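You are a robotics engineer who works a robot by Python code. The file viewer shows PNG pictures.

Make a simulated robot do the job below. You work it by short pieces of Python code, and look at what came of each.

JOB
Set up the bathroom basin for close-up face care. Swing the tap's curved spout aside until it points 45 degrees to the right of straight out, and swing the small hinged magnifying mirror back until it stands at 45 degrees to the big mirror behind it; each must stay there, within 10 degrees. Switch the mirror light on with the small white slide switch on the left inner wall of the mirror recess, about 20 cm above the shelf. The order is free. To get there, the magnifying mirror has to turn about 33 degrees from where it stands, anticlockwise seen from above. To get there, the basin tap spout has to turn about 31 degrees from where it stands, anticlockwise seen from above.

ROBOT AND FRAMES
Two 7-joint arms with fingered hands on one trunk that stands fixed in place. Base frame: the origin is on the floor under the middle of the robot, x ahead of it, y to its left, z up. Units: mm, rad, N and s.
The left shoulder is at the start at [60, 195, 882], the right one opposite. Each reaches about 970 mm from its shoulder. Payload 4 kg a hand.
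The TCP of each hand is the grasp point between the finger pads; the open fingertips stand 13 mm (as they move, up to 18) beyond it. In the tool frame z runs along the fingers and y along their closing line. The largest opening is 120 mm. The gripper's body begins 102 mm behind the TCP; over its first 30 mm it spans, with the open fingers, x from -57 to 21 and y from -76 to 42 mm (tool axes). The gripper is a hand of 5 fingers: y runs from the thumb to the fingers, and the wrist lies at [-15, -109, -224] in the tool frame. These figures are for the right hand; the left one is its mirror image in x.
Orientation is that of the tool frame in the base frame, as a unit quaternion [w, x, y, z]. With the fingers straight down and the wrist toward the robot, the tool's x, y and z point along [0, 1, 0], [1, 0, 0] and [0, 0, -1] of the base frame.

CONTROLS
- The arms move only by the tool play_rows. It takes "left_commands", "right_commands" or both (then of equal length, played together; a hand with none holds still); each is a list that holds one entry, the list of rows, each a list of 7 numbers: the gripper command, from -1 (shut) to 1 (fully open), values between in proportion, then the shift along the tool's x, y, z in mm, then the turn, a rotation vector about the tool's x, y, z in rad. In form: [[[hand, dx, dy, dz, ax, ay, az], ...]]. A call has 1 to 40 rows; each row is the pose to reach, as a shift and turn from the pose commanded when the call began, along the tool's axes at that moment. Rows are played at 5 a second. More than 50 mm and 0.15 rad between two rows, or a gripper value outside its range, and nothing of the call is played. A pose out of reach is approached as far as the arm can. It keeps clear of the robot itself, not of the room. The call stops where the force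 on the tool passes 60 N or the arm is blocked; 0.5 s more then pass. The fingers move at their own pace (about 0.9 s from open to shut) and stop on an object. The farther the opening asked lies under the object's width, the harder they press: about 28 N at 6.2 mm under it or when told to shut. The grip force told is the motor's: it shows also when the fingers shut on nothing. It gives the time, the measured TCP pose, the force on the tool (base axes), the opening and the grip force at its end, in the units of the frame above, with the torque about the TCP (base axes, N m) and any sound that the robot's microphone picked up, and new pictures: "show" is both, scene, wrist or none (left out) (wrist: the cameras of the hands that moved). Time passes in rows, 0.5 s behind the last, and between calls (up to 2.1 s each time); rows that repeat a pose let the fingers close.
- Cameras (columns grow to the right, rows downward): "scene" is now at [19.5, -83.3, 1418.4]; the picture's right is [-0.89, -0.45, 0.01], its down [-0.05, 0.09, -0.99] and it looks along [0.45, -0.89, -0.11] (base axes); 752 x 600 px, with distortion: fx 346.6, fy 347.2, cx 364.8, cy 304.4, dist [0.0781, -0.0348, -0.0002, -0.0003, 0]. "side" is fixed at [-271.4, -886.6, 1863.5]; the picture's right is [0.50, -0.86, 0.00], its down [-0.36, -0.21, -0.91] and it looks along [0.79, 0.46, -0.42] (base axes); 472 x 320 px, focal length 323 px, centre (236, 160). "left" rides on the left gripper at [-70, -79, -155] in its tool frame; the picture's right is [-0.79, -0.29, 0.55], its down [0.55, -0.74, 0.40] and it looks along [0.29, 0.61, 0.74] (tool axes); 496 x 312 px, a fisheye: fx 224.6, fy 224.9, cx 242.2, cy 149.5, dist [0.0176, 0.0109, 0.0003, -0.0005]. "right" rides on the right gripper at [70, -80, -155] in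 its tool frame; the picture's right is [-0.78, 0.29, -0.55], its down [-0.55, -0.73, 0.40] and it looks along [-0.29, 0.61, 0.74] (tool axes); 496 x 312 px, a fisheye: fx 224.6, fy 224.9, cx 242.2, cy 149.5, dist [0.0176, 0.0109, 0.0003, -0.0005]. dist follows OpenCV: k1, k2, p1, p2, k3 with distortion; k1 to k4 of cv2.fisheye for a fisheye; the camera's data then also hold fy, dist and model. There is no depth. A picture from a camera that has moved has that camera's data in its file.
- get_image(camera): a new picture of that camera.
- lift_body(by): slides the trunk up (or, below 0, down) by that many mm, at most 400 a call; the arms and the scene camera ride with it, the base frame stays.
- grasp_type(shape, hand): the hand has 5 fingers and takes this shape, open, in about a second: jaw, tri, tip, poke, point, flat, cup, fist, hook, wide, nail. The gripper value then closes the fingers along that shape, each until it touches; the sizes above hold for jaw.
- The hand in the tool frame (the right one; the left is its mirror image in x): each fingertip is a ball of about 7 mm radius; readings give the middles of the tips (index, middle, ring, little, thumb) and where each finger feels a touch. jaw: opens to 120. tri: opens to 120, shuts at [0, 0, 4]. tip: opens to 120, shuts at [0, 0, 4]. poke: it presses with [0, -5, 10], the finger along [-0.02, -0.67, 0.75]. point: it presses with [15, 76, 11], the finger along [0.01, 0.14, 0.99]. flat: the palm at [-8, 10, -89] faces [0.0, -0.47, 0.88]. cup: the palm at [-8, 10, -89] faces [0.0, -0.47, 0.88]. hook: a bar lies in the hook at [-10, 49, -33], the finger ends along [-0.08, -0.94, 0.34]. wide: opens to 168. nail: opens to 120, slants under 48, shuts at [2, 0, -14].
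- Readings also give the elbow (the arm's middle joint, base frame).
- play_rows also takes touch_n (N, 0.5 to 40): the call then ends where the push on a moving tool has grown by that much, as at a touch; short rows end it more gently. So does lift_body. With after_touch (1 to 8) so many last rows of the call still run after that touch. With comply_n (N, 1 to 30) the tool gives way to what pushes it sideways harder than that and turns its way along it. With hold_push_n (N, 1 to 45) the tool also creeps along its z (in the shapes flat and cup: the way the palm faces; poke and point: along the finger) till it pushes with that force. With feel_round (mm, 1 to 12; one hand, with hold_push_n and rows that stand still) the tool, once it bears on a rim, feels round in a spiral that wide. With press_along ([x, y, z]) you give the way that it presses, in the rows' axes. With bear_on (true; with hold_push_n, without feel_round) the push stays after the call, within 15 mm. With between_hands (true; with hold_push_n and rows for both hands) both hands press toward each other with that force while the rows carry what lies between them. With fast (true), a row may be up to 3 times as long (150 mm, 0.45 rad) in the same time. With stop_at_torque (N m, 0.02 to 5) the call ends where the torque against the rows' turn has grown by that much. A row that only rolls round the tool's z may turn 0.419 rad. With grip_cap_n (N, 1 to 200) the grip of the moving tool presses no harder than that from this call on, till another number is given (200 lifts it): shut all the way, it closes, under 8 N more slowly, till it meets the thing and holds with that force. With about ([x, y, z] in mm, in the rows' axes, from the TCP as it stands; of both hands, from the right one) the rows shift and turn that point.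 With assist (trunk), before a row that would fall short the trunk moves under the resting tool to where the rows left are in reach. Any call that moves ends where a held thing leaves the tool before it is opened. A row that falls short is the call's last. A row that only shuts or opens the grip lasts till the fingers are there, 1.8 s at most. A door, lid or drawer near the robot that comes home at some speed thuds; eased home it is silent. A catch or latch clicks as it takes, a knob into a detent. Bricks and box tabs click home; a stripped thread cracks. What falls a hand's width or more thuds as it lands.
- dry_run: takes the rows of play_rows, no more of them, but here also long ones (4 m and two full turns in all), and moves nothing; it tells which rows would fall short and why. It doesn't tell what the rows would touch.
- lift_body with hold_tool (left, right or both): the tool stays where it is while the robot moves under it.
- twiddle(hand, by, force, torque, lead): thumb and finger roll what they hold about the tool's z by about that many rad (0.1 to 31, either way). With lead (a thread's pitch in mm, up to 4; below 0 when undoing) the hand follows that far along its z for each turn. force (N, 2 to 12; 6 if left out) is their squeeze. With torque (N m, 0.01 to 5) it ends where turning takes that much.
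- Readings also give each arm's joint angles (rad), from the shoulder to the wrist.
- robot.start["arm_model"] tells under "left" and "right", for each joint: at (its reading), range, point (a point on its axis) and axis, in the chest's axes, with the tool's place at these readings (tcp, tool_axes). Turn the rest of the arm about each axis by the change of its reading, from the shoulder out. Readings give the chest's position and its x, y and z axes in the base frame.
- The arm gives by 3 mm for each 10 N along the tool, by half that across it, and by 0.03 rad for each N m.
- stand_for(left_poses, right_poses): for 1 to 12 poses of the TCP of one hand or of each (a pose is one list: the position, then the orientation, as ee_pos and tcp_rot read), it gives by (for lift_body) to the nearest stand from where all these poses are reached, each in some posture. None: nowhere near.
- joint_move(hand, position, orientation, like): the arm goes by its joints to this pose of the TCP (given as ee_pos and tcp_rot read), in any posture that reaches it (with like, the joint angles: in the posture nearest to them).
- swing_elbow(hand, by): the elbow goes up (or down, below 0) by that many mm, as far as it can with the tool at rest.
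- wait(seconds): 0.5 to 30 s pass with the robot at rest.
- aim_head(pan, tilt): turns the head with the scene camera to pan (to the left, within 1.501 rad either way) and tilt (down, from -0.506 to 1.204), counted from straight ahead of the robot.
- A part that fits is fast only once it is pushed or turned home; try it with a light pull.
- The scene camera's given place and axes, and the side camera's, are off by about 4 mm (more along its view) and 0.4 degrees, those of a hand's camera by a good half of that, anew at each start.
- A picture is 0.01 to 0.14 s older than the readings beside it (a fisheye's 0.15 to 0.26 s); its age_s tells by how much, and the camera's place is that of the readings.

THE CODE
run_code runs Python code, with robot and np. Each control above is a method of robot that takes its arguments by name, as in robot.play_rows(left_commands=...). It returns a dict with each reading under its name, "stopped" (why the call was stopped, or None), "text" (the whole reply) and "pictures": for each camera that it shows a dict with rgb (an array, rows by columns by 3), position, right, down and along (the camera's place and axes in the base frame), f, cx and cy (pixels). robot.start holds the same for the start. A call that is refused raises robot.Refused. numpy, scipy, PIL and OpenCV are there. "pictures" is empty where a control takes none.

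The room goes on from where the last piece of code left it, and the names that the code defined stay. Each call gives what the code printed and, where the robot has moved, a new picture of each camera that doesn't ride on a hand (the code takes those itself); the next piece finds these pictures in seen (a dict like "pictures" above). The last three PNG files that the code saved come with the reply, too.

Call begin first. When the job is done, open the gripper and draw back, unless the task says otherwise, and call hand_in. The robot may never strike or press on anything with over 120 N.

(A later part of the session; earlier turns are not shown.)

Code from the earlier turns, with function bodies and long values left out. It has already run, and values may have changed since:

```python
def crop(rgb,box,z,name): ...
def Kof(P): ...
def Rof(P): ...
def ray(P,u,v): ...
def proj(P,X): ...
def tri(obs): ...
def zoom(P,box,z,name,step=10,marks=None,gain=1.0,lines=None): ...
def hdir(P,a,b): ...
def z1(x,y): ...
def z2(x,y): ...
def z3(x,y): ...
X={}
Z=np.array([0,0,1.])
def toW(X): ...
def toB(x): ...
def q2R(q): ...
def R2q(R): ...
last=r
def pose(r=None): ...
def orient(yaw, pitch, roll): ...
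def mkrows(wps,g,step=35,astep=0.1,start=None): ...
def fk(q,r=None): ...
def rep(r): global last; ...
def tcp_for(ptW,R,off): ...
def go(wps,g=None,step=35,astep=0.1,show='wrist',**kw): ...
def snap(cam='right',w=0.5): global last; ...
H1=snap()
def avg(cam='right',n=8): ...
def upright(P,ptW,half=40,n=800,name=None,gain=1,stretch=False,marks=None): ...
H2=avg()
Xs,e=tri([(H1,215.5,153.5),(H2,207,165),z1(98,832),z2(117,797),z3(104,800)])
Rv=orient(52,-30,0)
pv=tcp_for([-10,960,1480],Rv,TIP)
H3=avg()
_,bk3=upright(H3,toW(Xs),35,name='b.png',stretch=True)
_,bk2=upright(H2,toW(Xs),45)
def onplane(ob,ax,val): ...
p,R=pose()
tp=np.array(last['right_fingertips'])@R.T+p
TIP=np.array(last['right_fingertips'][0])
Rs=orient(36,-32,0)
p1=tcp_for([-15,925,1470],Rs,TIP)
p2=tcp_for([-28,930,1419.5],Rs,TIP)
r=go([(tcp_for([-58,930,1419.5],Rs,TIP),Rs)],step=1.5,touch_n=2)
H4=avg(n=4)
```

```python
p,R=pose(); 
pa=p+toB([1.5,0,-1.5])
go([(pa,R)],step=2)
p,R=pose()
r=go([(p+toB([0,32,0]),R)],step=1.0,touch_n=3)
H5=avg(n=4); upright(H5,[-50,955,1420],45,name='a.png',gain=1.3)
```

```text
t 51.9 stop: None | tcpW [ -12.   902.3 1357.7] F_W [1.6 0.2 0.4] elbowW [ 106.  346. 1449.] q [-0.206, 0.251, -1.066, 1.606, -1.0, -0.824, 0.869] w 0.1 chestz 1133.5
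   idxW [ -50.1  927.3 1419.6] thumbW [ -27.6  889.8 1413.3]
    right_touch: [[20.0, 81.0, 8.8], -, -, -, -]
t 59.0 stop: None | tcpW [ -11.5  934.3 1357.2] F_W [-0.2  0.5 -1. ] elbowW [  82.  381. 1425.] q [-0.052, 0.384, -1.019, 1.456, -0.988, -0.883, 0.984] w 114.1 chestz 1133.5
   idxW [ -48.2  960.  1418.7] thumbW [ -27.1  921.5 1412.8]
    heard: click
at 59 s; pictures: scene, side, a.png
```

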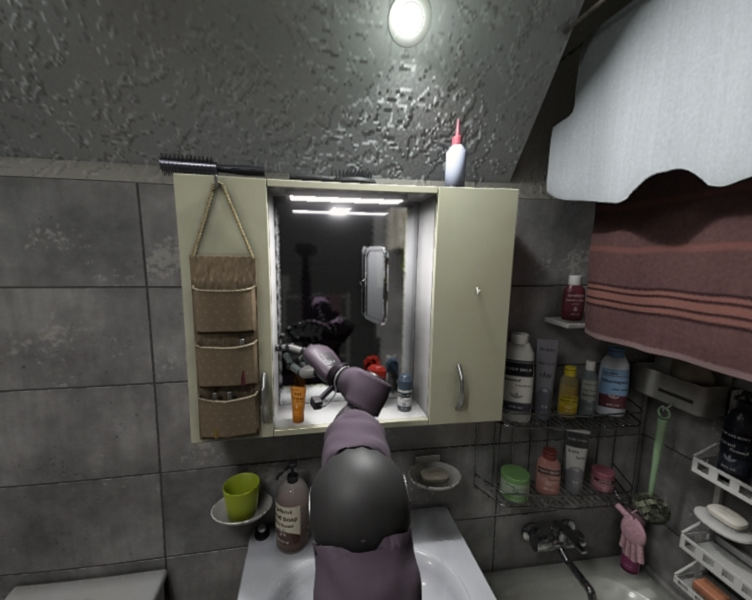

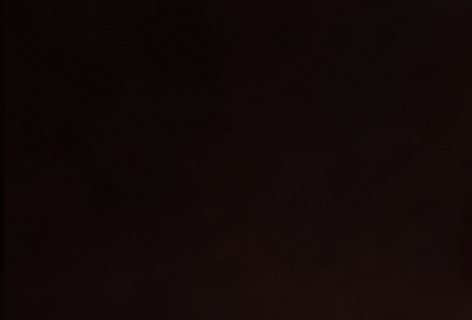

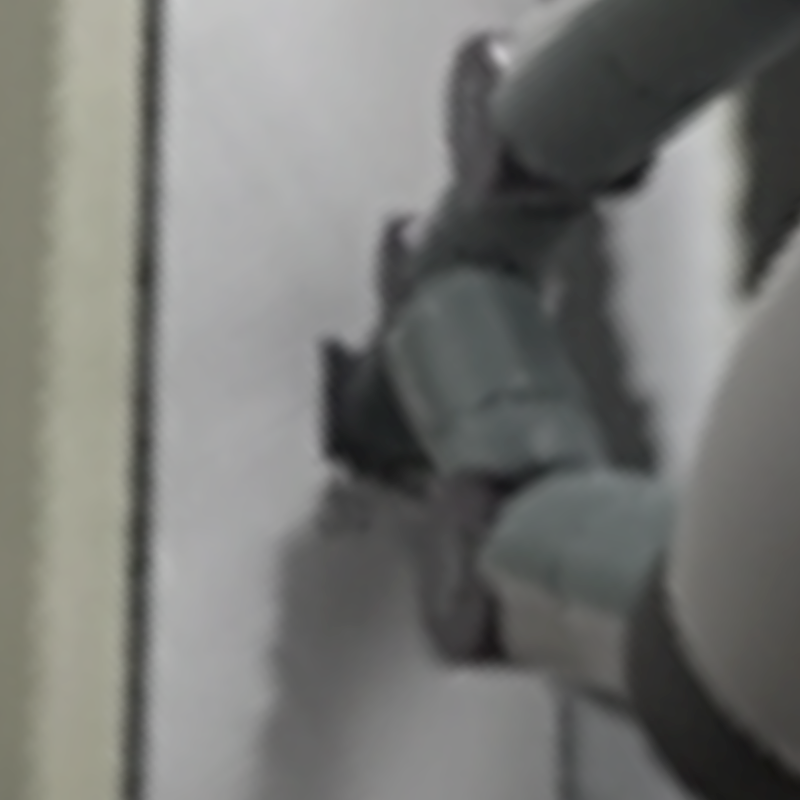

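```python
p,R=pose()
Rv=orient(52,-30,0);pv=tcp_for([-10,960,1480],Rv,TIP)
go([(p+toB([4,-15,0]),R),(p+toB([35,-25,10]),R),(pv,Rv)],step=10,astep=0.06)
snap();H6=avg(); zoom(H6,(0,0,496,312),2.5,'a.png',step=20)
upright(H6,toW(Xs),35,name='b.png',stretch=True)
```

```text
t 62.3 stop: None | tcpW [  31.5  943.6 1418.6] F_W [ 0.4 -0.7 -0.7] elbowW [ 120.  463. 1343.] q [0.503, 0.62, -0.88, 0.799, -1.1, -1.264, 1.524] w 0.0 chestz 1133.5
   idxW [  -9.2  959.9 1481. ] thumbW [  21.1  926.6 1474.3]
at 63 s; pictures: scene, side, a.png, b.png
```

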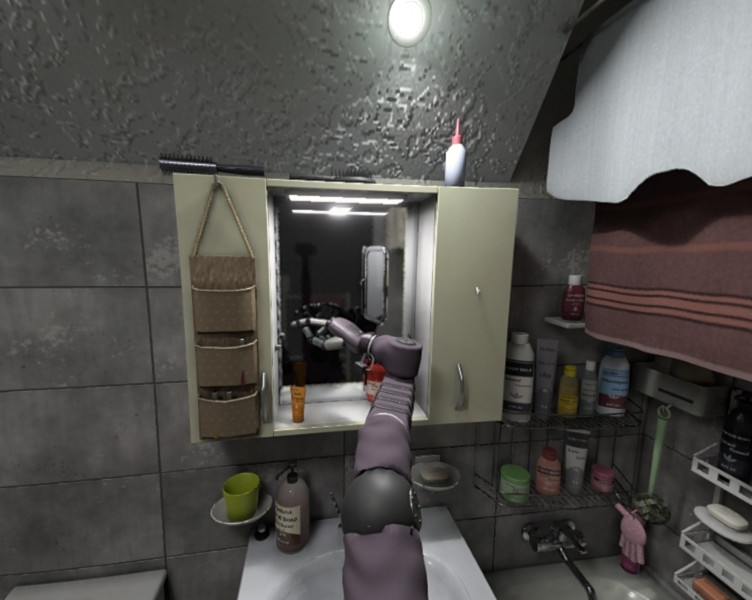

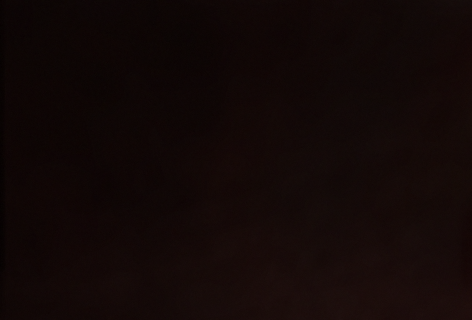

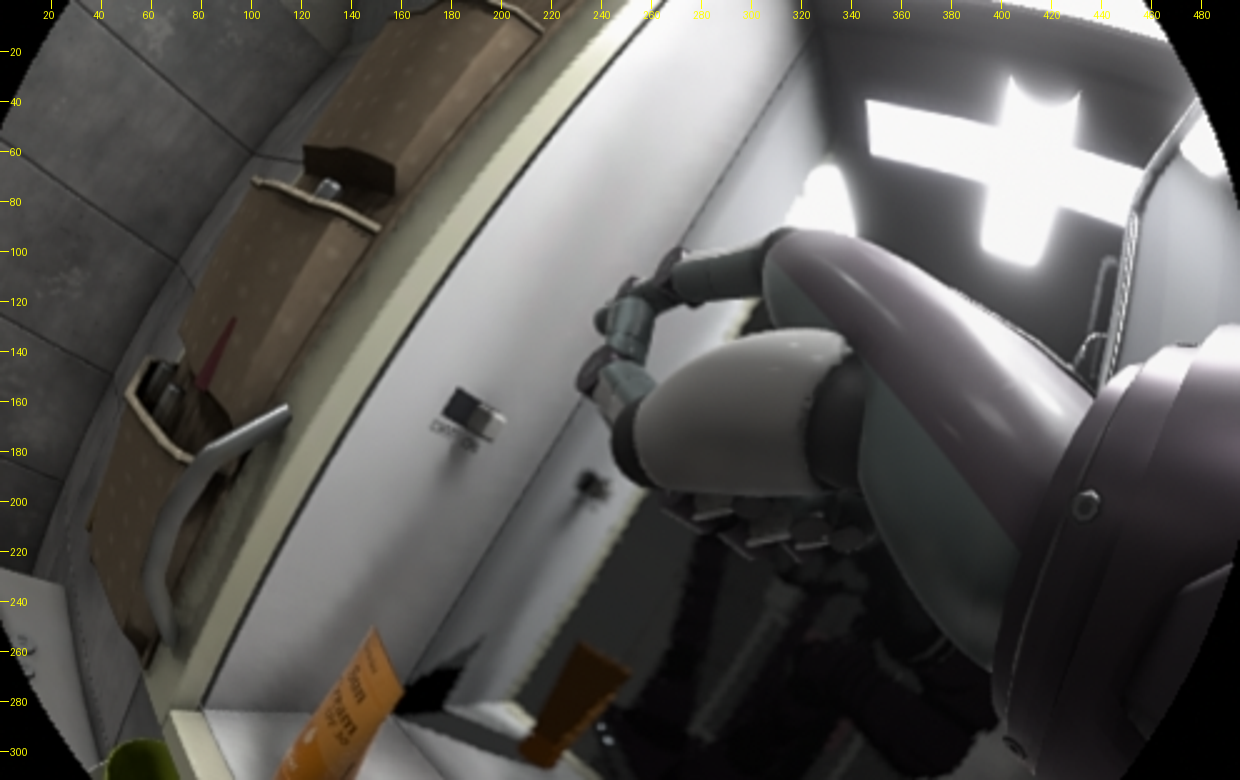

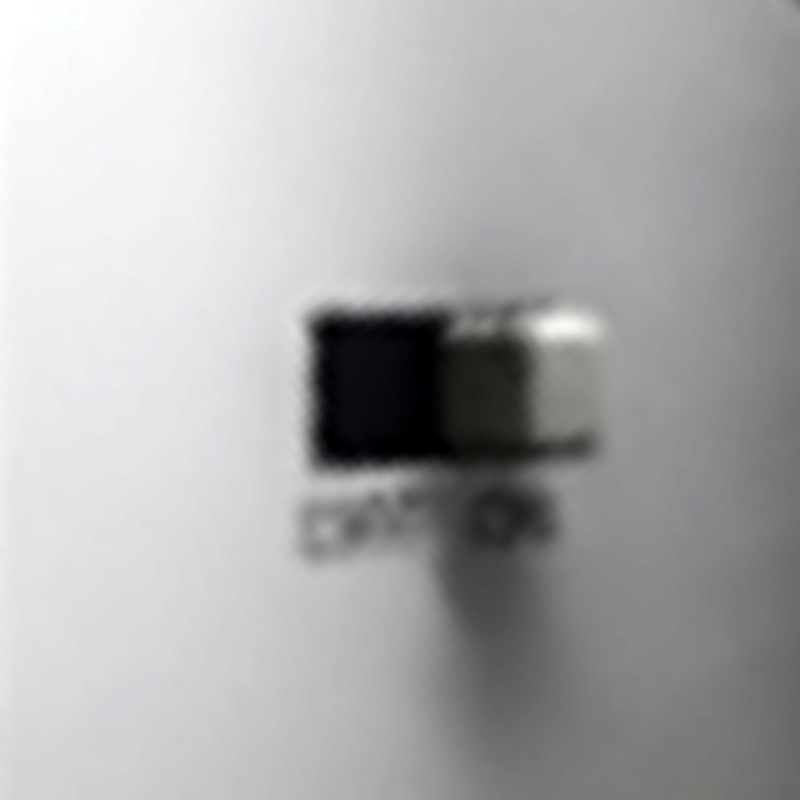

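```python
R1=orient(30,-30,0);p1=tcp_for([20,840,1490],R1,TIP)
Rm=orient(-20,-25,0);pm=tcp_for([200,810,1580],Rm,TIP)
print('cam',toW(pm+Rm@[70,-80,-155]),'wrist',toW(pm+Rm@[-15,-109,-224]))
print(robot.dry_run(right_commands=[mkrows([(p1,R1),(pm,Rm)],1,25,0.08)])['text'])
go([(p1,R1),(pm,Rm)],step=25,astep=0.08)
snap();M1=avg(n=4); zoom(M1,(0,0,496,312),2.5,'a.png',step=20,marks=proj(M1,[X['hinge'],X['mirTopOut'],X['mirBotOut']]))
```

```text
cam [  74.635  631.636 1507.679] wrist [ 128.929  532.283 1510.557]
every row is in reach
right fingertips at the last pose, as now bent (base frame): [[433.0, -714.0, 1579.0], [368.0, -632.0, 1532.0], [352.0, -631.0, 1533.0], [340.0, -633.0, 1536.0], [419.0, -672.0, 1568.0]]
t 66.8 stop: None | tcpW [ 199.1  772.1 1512.6] F_W [ 0.5 -0.8 -0.5] elbowW [  -2.  203. 1472.] q [1.892, -0.627, 0.789, 1.599, 0.873, -0.138, -0.595] w 0.0 chestz 1134.6
   idxW [ 199.4  810.  1578.8] thumbW [ 177.7  771.6 1567.7]
at 67 s; pictures: scene, side, a.png
```

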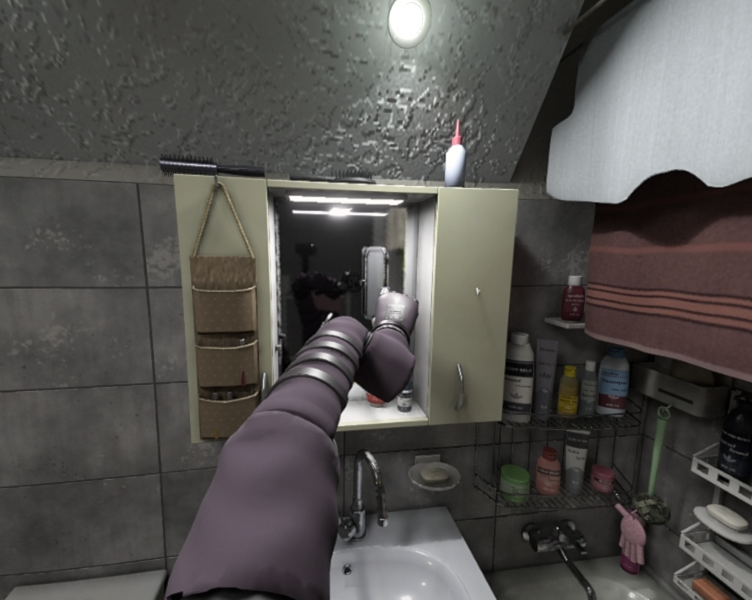

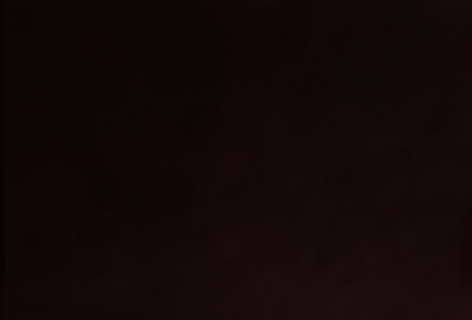

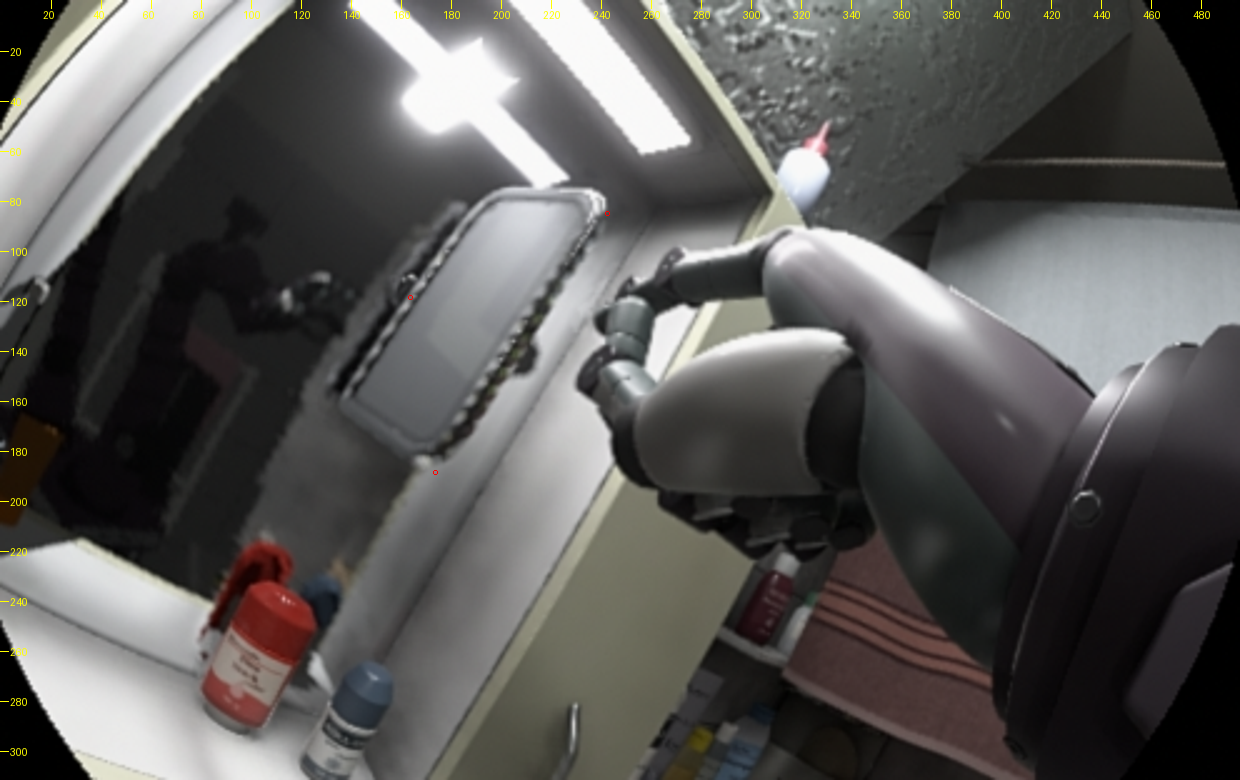

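```python
Rm2=orient(0,-25,0);pm2=tcp_for([280,840,1620],Rm2,TIP)
print('cam',toW(pm2+Rm2@[70,-80,-155]),'wrist',toW(pm2+Rm2@[-15,-109,-224]))
go([(pm2,Rm2)],step=25,astep=0.08)
snap();M2=avg(n=4)
Rm3=orient(15,-25,0);pm3=tcp_for([330,830,1620],Rm3,TIP)
print('cam',toW(pm3+Rm3@[70,-80,-155]),'wrist',toW(pm3+Rm3@[-15,-109,-224]))
print(robot.dry_run(right_commands=[mkrows([(pm3,Rm3)],1,25,0.08)])['text'])
cen=[205,965,1580]
_,bm1=upright(M1,cen,140,name='a.png',gain=1.3)
_,bm2=upright(M2,cen,140,name='b.png',gain=1.3)
```

```text
cam [ 223.2    629.515 1547.679] wrist [ 308.2    554.724 1550.557]
t 69.3 stop: None | tcpW [ 294.6  805.1 1555.1] F_W [-0.1 -0.5 -0.1] elbowW [ 233.  212. 1456.] q [0.213, -0.3, -0.45, 1.321, 0.157, 0.07, -0.565] w 0.0 chestz 1134.6
   idxW [ 281.9  841.1 1621.2] thumbW [ 274.6  797.5 1610.2]
cam [ 329.613  611.986 1547.679] wrist [ 431.074  561.743 1550.557]
every row is in reach
right fingertips at the last pose, as now bent (base frame): [[354.0, -819.0, 1620.0], [253.0, -789.0, 1573.0], [240.0, -798.0, 1574.0], [231.0, -806.0, 1576.0], [318.0, -792.0, 1609.0]]
at 70 s; pictures: scene, side, a.png, b.png
```

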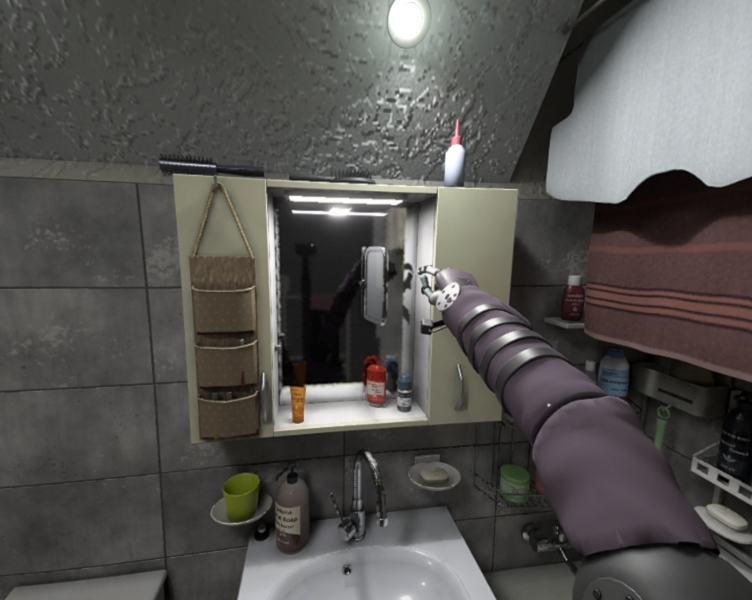

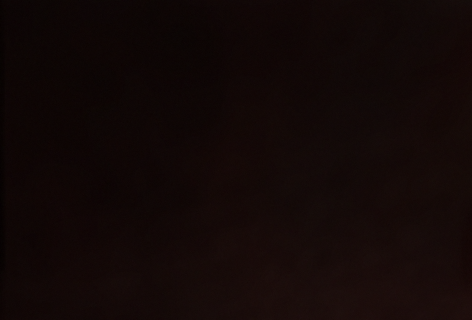

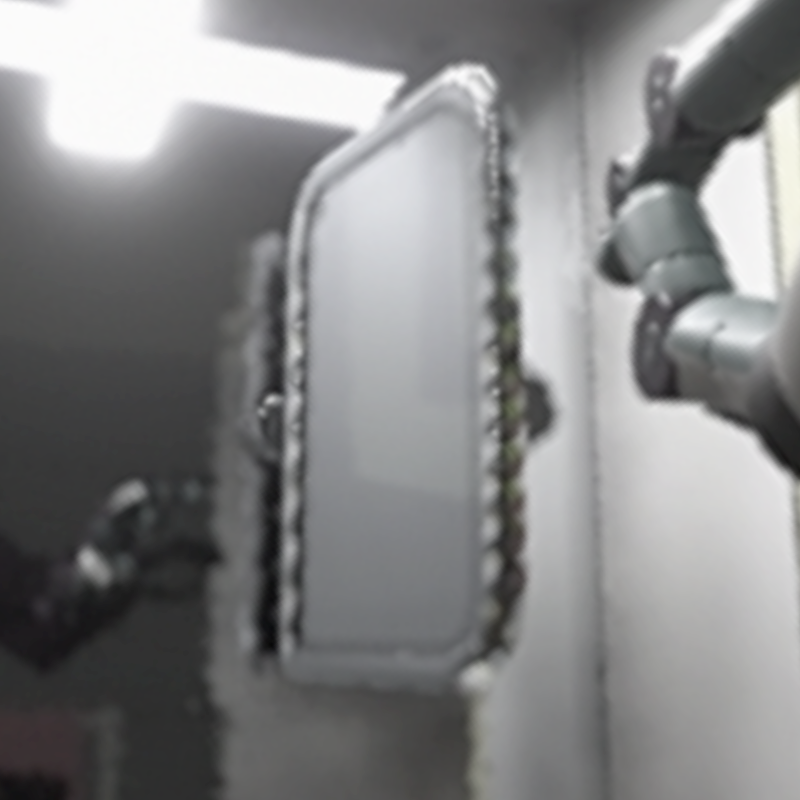

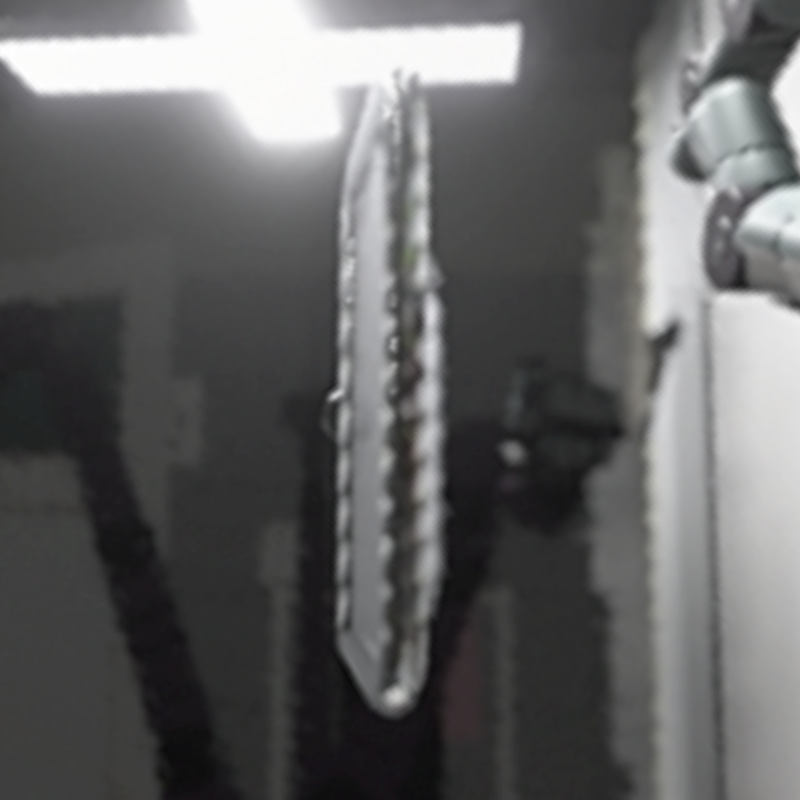

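```python
def tri2d(obs):
    A=np.zeros((2,2));b=np.zeros(2)
    L=[]
    for P,u,v in obs:
        d=toW(ray(P,u,v))[:2];d/=np.linalg.norm(d);o=toW(P['position'])[:2];M=np.eye(2)-np.outer(d,d);A+=M;b+=M@o;L.append((o,d))
    x=np.linalg.solve(A,b);return x.round(1),[round(float(d[0]*(x-o)[1]-d[1]*(x-o)[0]),1) for o,d in L]
gi=tri2d([bm1(305,420),bm2(353,420)]);go_=tri2d([bm1(478,420),bm2(381,420)]);print(gi,go_)
d=go_[0]-gi[0];print(np.degrees(np.arctan2(-d[1],d[0])),np.linalg.norm(d))
print('hinge',toW(tri([bm1(274,425),bm2(340,415)])[0]))
print('outer rim centre',tri2d([bm1(504,420),bm2(406,420)]))
print('botcorner',toW(tri([bm1(477,678),bm2(396,697)])[0]))
print('left sil',tri2d([bm1(282,500),bm2(337,500)]))
```

```text
(array([ 183.8, 1009.8]), [0.0, -0.0]) (array([203.3, 899.7]), [-0.0, 0.0])
79.95639957553638 111.81350544545136
hinge [ 176.488 1027.791 1579.837]
outer rim centre (array([210.4, 897.3]), [-0.0, 0.0])
botcorner [ 207.006  911.05  1489.121]
left sil (array([ 177. , 1015.2]), [0.0, -0.0])
at 70 s; pictures: none, as the robot has not moved
```

```python
Hm=np.array([186.,1020.])
def mpt(th,r=105,off=11,z=1580):
    t=np.radians(th);x=Hm+r*np.array([np.cos(t),-np.sin(t)])+off*np.array([-np.sin(t),-np.cos(t)]);return [x[0],x[1],z]
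Rm=orient(-18,-25,0)
w=[(tcp_for([260,815,1600],Rm2,TIP),Rm2),(tcp_for([170,820,1580],Rm,TIP),Rm),(tcp_for(mpt(78,off=28),Rm,TIP),Rm)]
print(robot.dry_run(right_commands=[mkrows(w+[(tcp_for(mpt(45),Rm,TIP),Rm)],1,25,0.08)])['text'])
go(w,step=15,astep=0.06)
snap();M3=avg(n=4);zoom(M3,(0,0,496,312),2.5,'a.png',step=20)
```

```text
every row is in reach
right fingertips at the last pose, as now bent (base frame): [[485.0, -841.0, 1580.0], [417.0, -760.0, 1533.0], [401.0, -760.0, 1534.0], [389.0, -763.0, 1537.0], [470.0, -799.0, 1569.0]]
t 74.1 stop: None | tcpW [ 181.2  874.1 1515.5] F_W [-0.3  0.1  0.2] elbowW [  65.  282. 1470.] q [2.18, -0.353, 1.175, 1.22, 1.525, -0.164, -1.414] w 0.0 chestz 1134.1
   idxW [ 180.3  912.  1581.7] thumbW [ 159.9  872.8 1570.7]
at 75 s; pictures: scene, side, a.png
```

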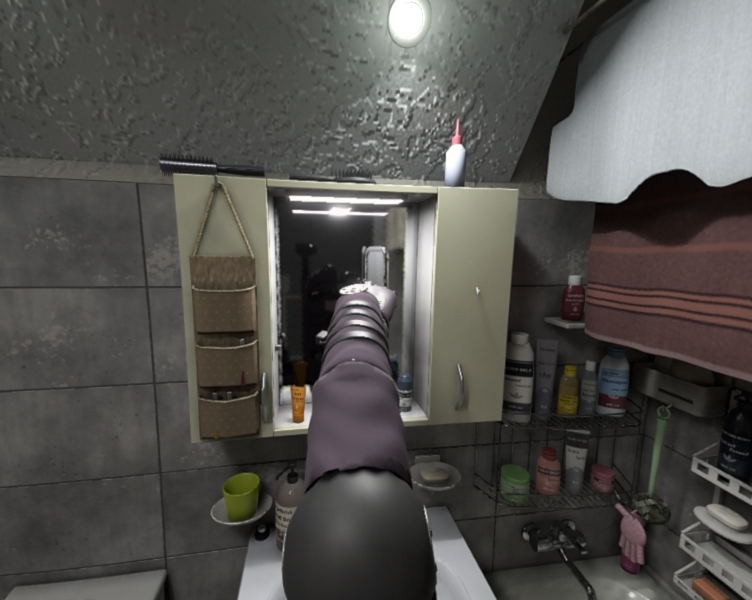

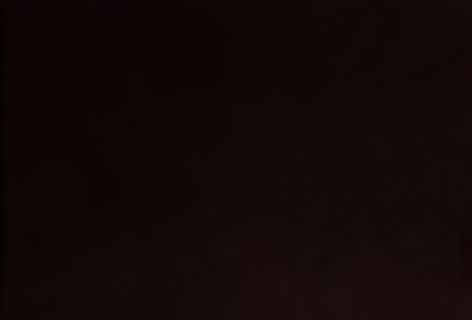

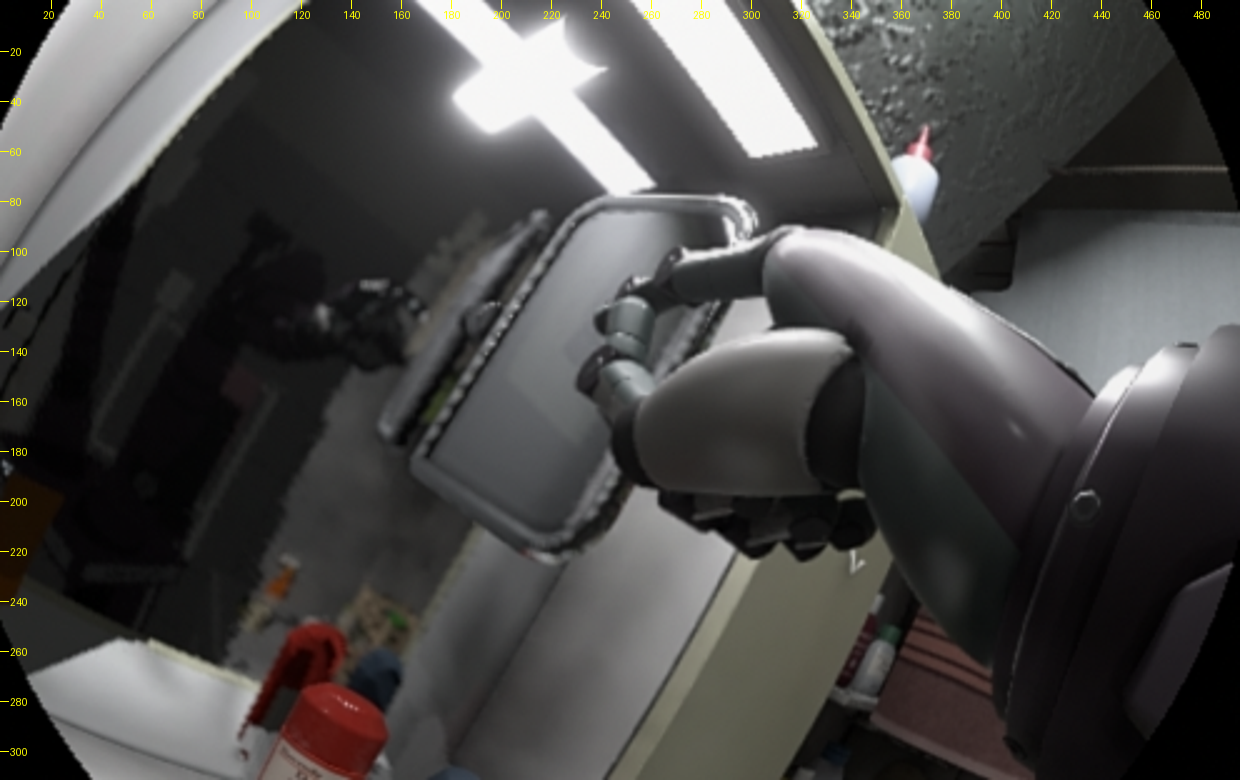

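```python
r=go([(tcp_for(mpt(t),Rm,TIP),Rm) for t in [80,74,68,62]],step=2.0,touch_n=7)
snap();M4=avg(n=4);zoom(M4,(0,0,496,312),2.5,'a.png',step=20)
```

```text
t 80.9 stop: None | tcpW [ 228.   880.8 1511.9] F_W [ 0.1 -0.9 -0.3] elbowW [ 140.  283. 1468.] q [1.911, -0.136, 1.087, 1.178, 1.384, -0.243, -1.55] w 114.3 chestz 1134.1
   idxW [ 225.5  918.4 1578. ] thumbW [ 206.8  880.1 1567.1]
at 81 s; pictures: scene, side, a.png
```

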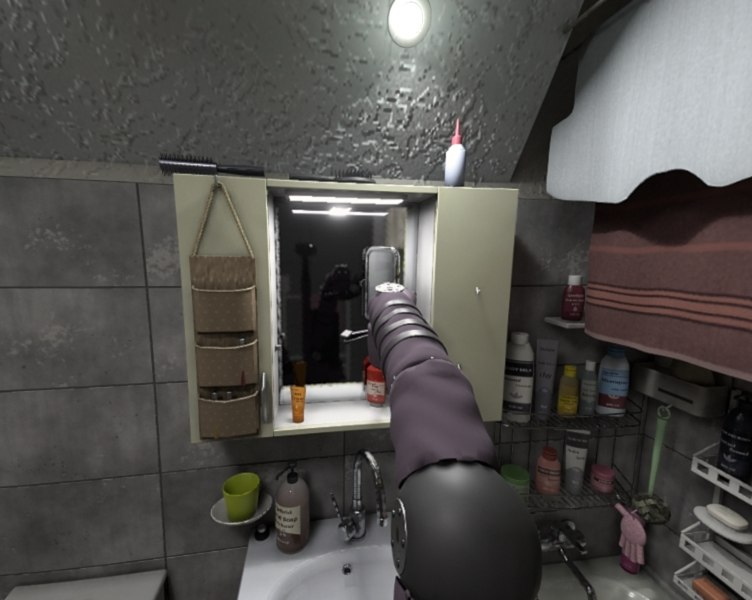

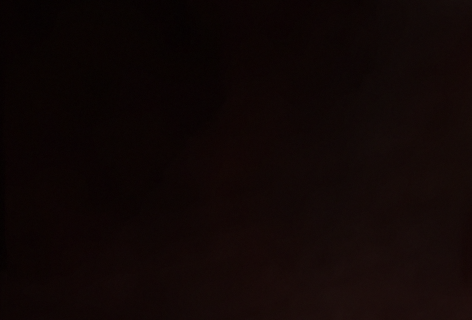

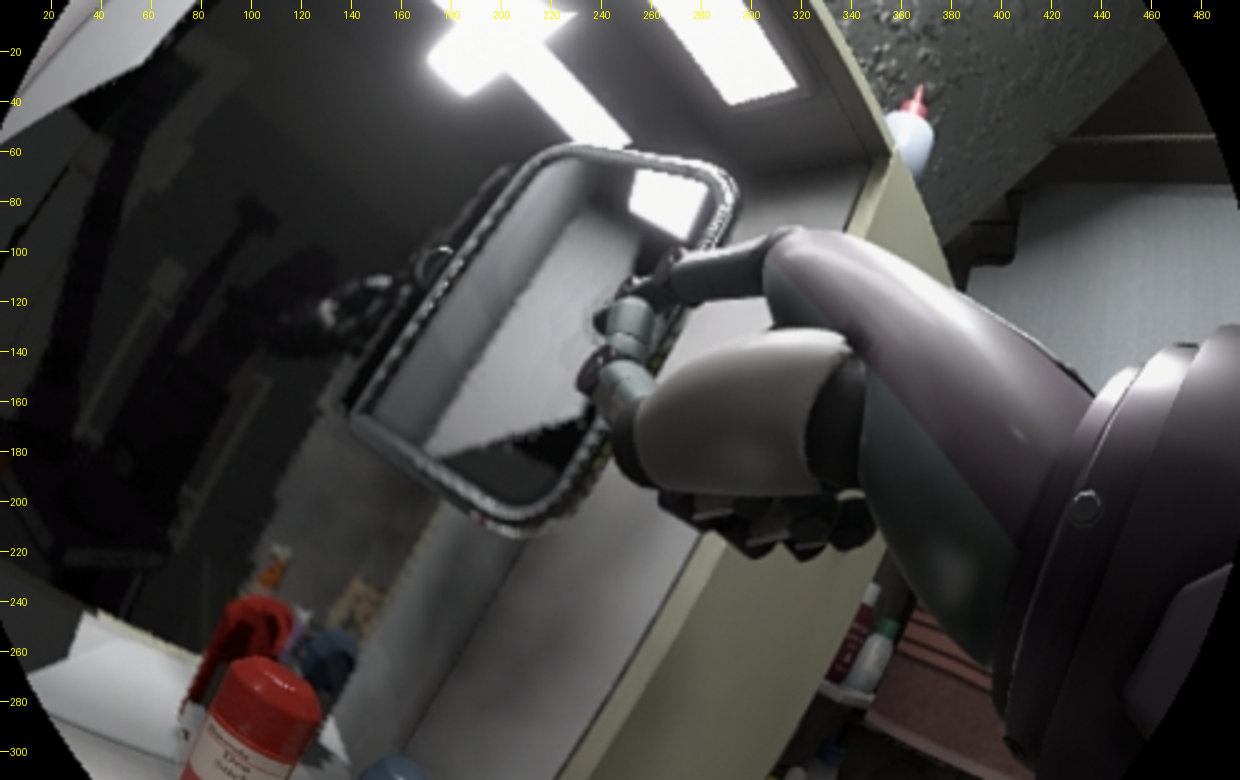

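```python
def rect(th,r0=10,r1=122,z0=1493,z1_=1668,off=4):
    pts=[]
    for (ra,za),(rb,zb) in [((r0,z0),(r1,z0)),((r1,z0),(r1,z1_)),((r1,z1_),(r0,z1_)),((r0,z1_),(r0,z0))]:
        for t in np.linspace(0,1,10): pts.append(mpt(th,ra+(rb-ra)*t,off,za+(zb-za)*t))
    return toB(np.array(pts))
zoom(M1,(110,50,270,210),5,'a.png',lines=[proj(M1,rect(78))],gain=1.3)
zoom(M3,(150,60,320,240),5,'b.png',lines=[proj(M3,rect(78))],gain=1.3)
zoom(M4,(130,45,310,225),5,'c.png',lines=[proj(M4,rect(62))],gain=1.3)
```

```text
at 81 s; pictures: a.png, b.png, c.png
```

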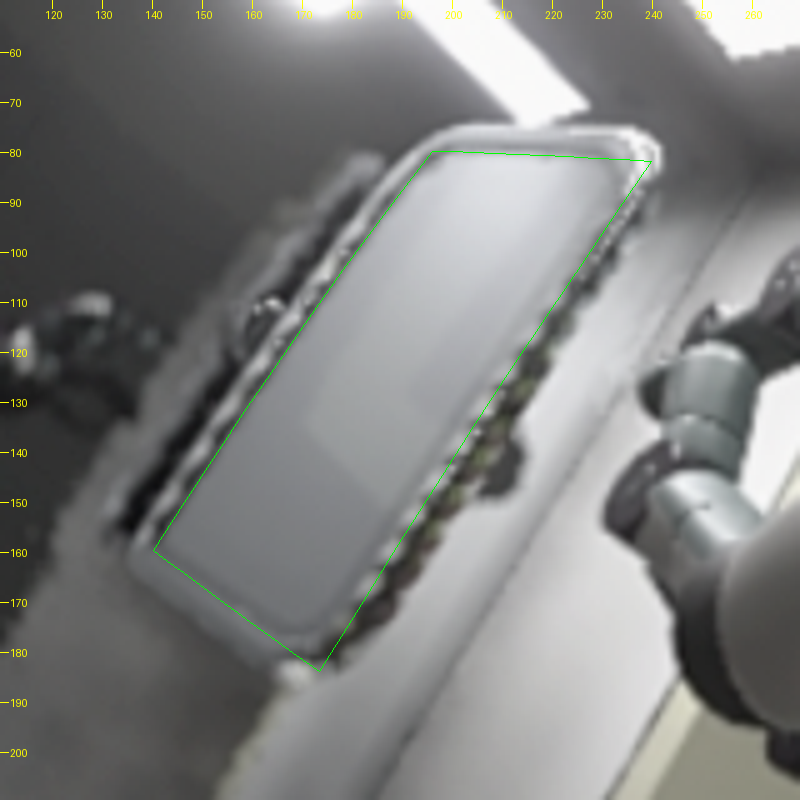

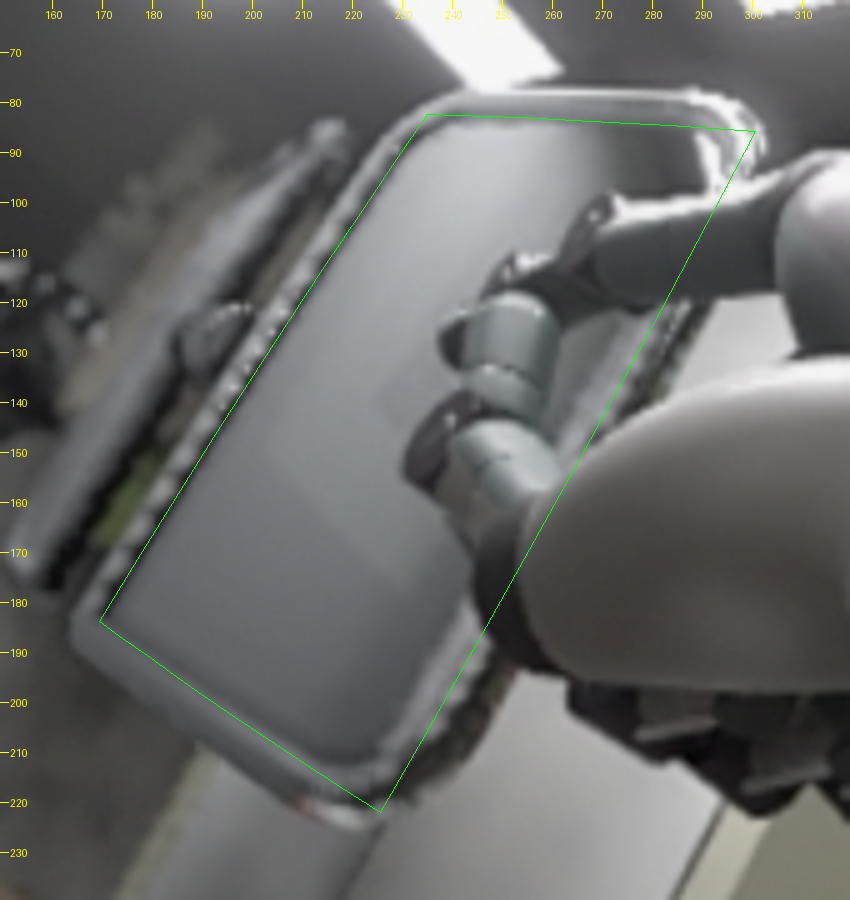

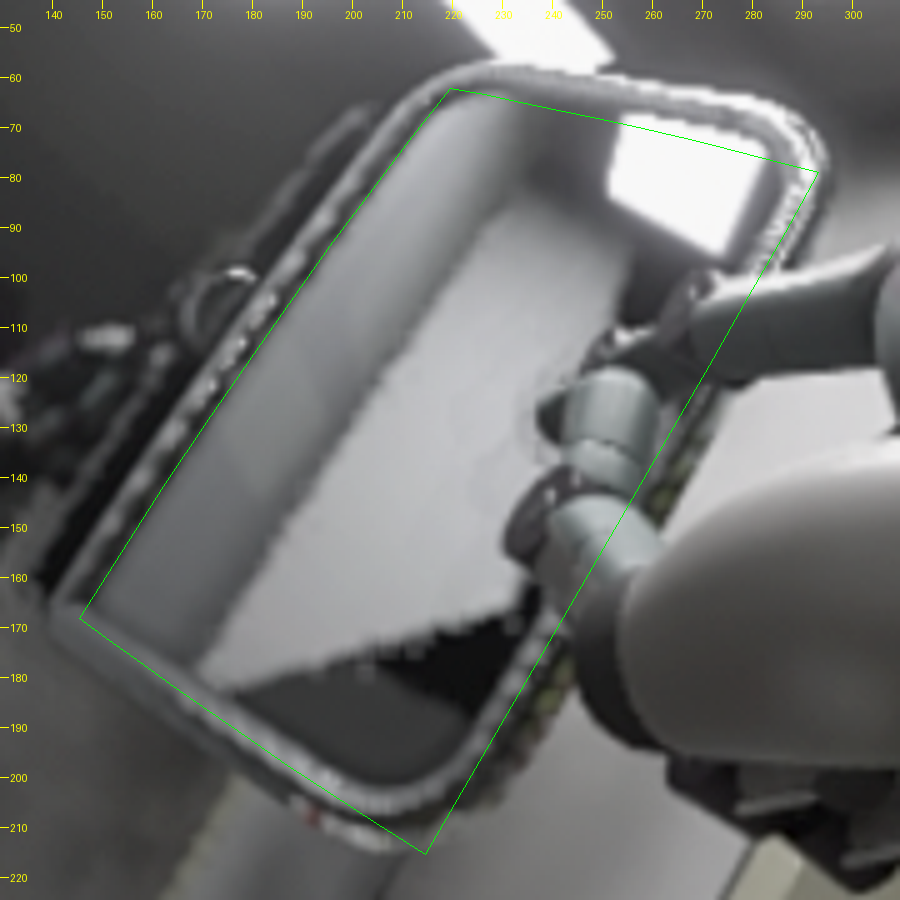

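```python
r=go([(tcp_for(mpt(t),Rm,TIP),Rm) for t in [57,52,46]],step=1.2,touch_n=7)
p,R=pose()
go([(p+toB([-12,-14,0]),R),(tcp_for([215,820,1580],Rm,TIP),Rm)],step=12)
snap();M5=avg(n=4)
Rm3=orient(12,-25,0);pm3=tcp_for([360,820,1620],Rm3,TIP)
go([(pm3,Rm3)],step=20,astep=0.07)
snap();M6=avg(n=4)
cen=[230,975,1580]
_,bm5=upright(M5,cen,140,name='a.png',gain=1.3)
_,bm6=upright(M6,cen,140,name='b.png',gain=1.3)
```

```text
t 87.2 stop: None | tcpW [ 251.1  898.7 1516. ] F_W [-0.4 -1.1  0.4] elbowW [ 176.  302. 1456.] q [1.883, 0.005, 1.164, 1.075, 1.407, -0.279, -1.742] w 0.0 chestz 1134.1
   idxW [ 247.5  937.5 1583.5] thumbW [ 229.7  898.  1571.1]
    right_touch: [[11.1, 82.6, 9.1], -, -, -, -]
t 90.4 stop: None | tcpW [ 217.3  779.  1516.6] F_W [-0.1  0.1  0.4] elbowW [  71.  191. 1487.] q [1.592, -0.466, 0.63, 1.538, 1.103, -0.169, -1.049] w 0.0 chestz 1134.6
   idxW [ 214.   817.5 1583. ] thumbW [ 195.9  778.3 1571.7]
t 94.1 stop: None | tcpW [ 379.9  788.1 1558.1] F_W [ 0.6 -1.   0.4] elbowW [ 316.  245. 1401.] q [-0.501, -0.482, -0.967, 0.967, 0.171, 0.508, -0.85] w 0.0 chestz 1134.3
   idxW [ 358.1  819.7 1624.7] thumbW [ 362.1  776.7 1613.3]
at 95 s; pictures: scene, side, a.png, b.png
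```

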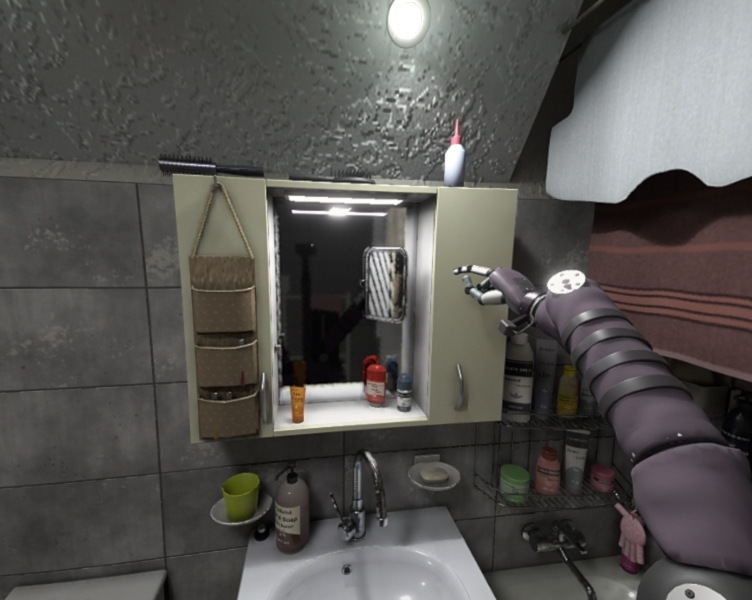

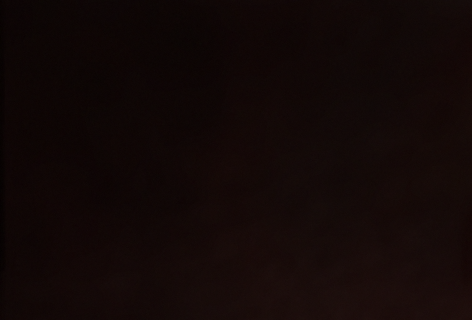

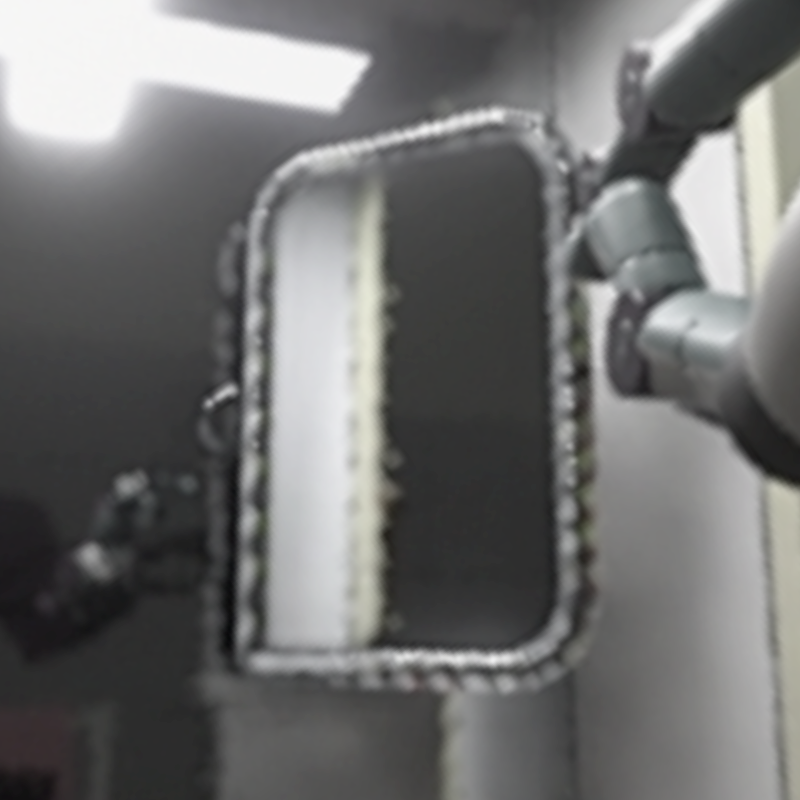

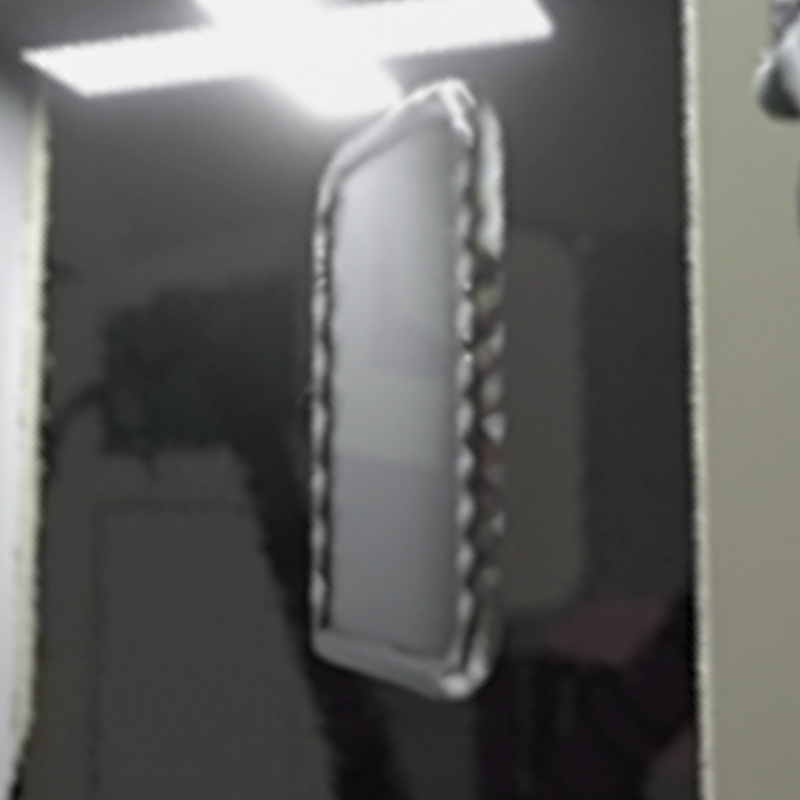

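```python
gi=tri2d([bm5(272,420),bm6(335,420)]);go_=tri2d([bm5(552,420),bm6(455,420)]);print(gi,go_)
d=go_[0]-gi[0];print(np.degrees(np.arctan2(-d[1],d[0])),np.linalg.norm(d))
gi=tri2d([bm5(254,420),bm6(321,420)]);go_=tri2d([bm5(565,420),bm6(465,420)]);print(gi,go_)
d=go_[0]-gi[0];print(np.degrees(np.arctan2(-d[1],d[0])),np.linalg.norm(d))
def hang(a,b):
    n=np.cross(ray(*a),ray(*b)); d=toW(np.cross(n,Z)); return np.degrees(np.arctan2(-d[1],d[0]))%180
print('top edge',hang(bm5(320,157),bm5(490,116)),hang(bm6(345,146),bm6(425,92)))
print('initial', hang(bm1(325,160),bm1(440,77)))
```

```text
(array([ 192.9, 1008.8]), [-0.0, 0.0]) (array([262.5, 926.1]), [0.0, -0.0])
49.916164457308916 108.09000878897174
(array([ 186.6, 1010.2]), [0.0, -0.0]) (array([266.1, 924.2]), [-0.0, 0.0])
47.24913144502479 117.1163950947945
top edge 50.19879542155159 46.13588062408656
initial 78.16283567850225
at 95 s; pictures: none, as the robot has not moved
```

```python
go([(tcp_for([215,820,1580],Rm,TIP),Rm),(tcp_for(mpt(47,off=28),Rm,TIP),Rm)],step=15,astep=0.06)
r=go([(tcp_for(mpt(t),Rm,TIP),Rm) for t in [48,43.3]],step=1.2,touch_n=7)
p,R=pose()
go([(p+toB([-12,-14,0]),R),(tcp_for([215,820,1580],Rm,TIP),Rm)],step=12)
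snap();M7=avg(n=4)
go([(pm3,Rm3)],step=20,astep=0.07)
snap();M8=avg(n=4)
_,bm7=upright(M7,cen,140,name='a.png',gain=1.3)
_,bm8=upright(M8,cen,140,name='b.png',gain=1.3)
```

```text
t 99.9 stop: None | tcpW [ 237.4  885.3 1512.5] F_W [ 0.  -0.6  0.2] elbowW [ 150.  287. 1466.] q [1.936, -0.108, 1.122, 1.164, 1.312, -0.237, -1.503] w 0.0 chestz 1133.2
   idxW [ 233.5  923.3 1579.1] thumbW [ 216.1  883.8 1567.6]
t 104.8 stop: None | tcpW [ 257.3  900.9 1513.2] F_W [0.1 0.6 0.1] elbowW [ 182.  303. 1451.] q [1.897, 0.026, 1.199, 1.072, 1.344, -0.286, -1.707] w 0.0 chestz 1133.1
   idxW [ 255.2  939.2 1579.1] thumbW [ 235.8  899.8 1568.3]
    right_touch: [[10.7, 81.5, 11.0], -, -, -, -]
t 108.5 stop: None | tcpW [ 215.8  783.8 1518.5] F_W [-0.2  0.8  0. ] elbowW [  63.  197. 1486.] q [1.663, -0.471, 0.667, 1.51, 1.171, -0.147, -1.091] w 114.1 chestz 1133.7
   idxW [ 214.   822.6 1584. ] thumbW [ 194.4  783.2 1573.6]
t 111.7 stop: None | tcpW [ 381.9  785.2 1551.1] F_W [ 0.2 -0.9  0.1] elbowW [ 310.  240. 1407.] q [-0.463, -0.452, -1.014, 0.951, 0.312, 0.536, -0.932] w 114.1 chestz 1134.6
   idxW [ 360.9  818.1 1616.6] thumbW [ 363.8  774.1 1606.3]
at 112 s; pictures: scene, side, a.png, b.png
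```

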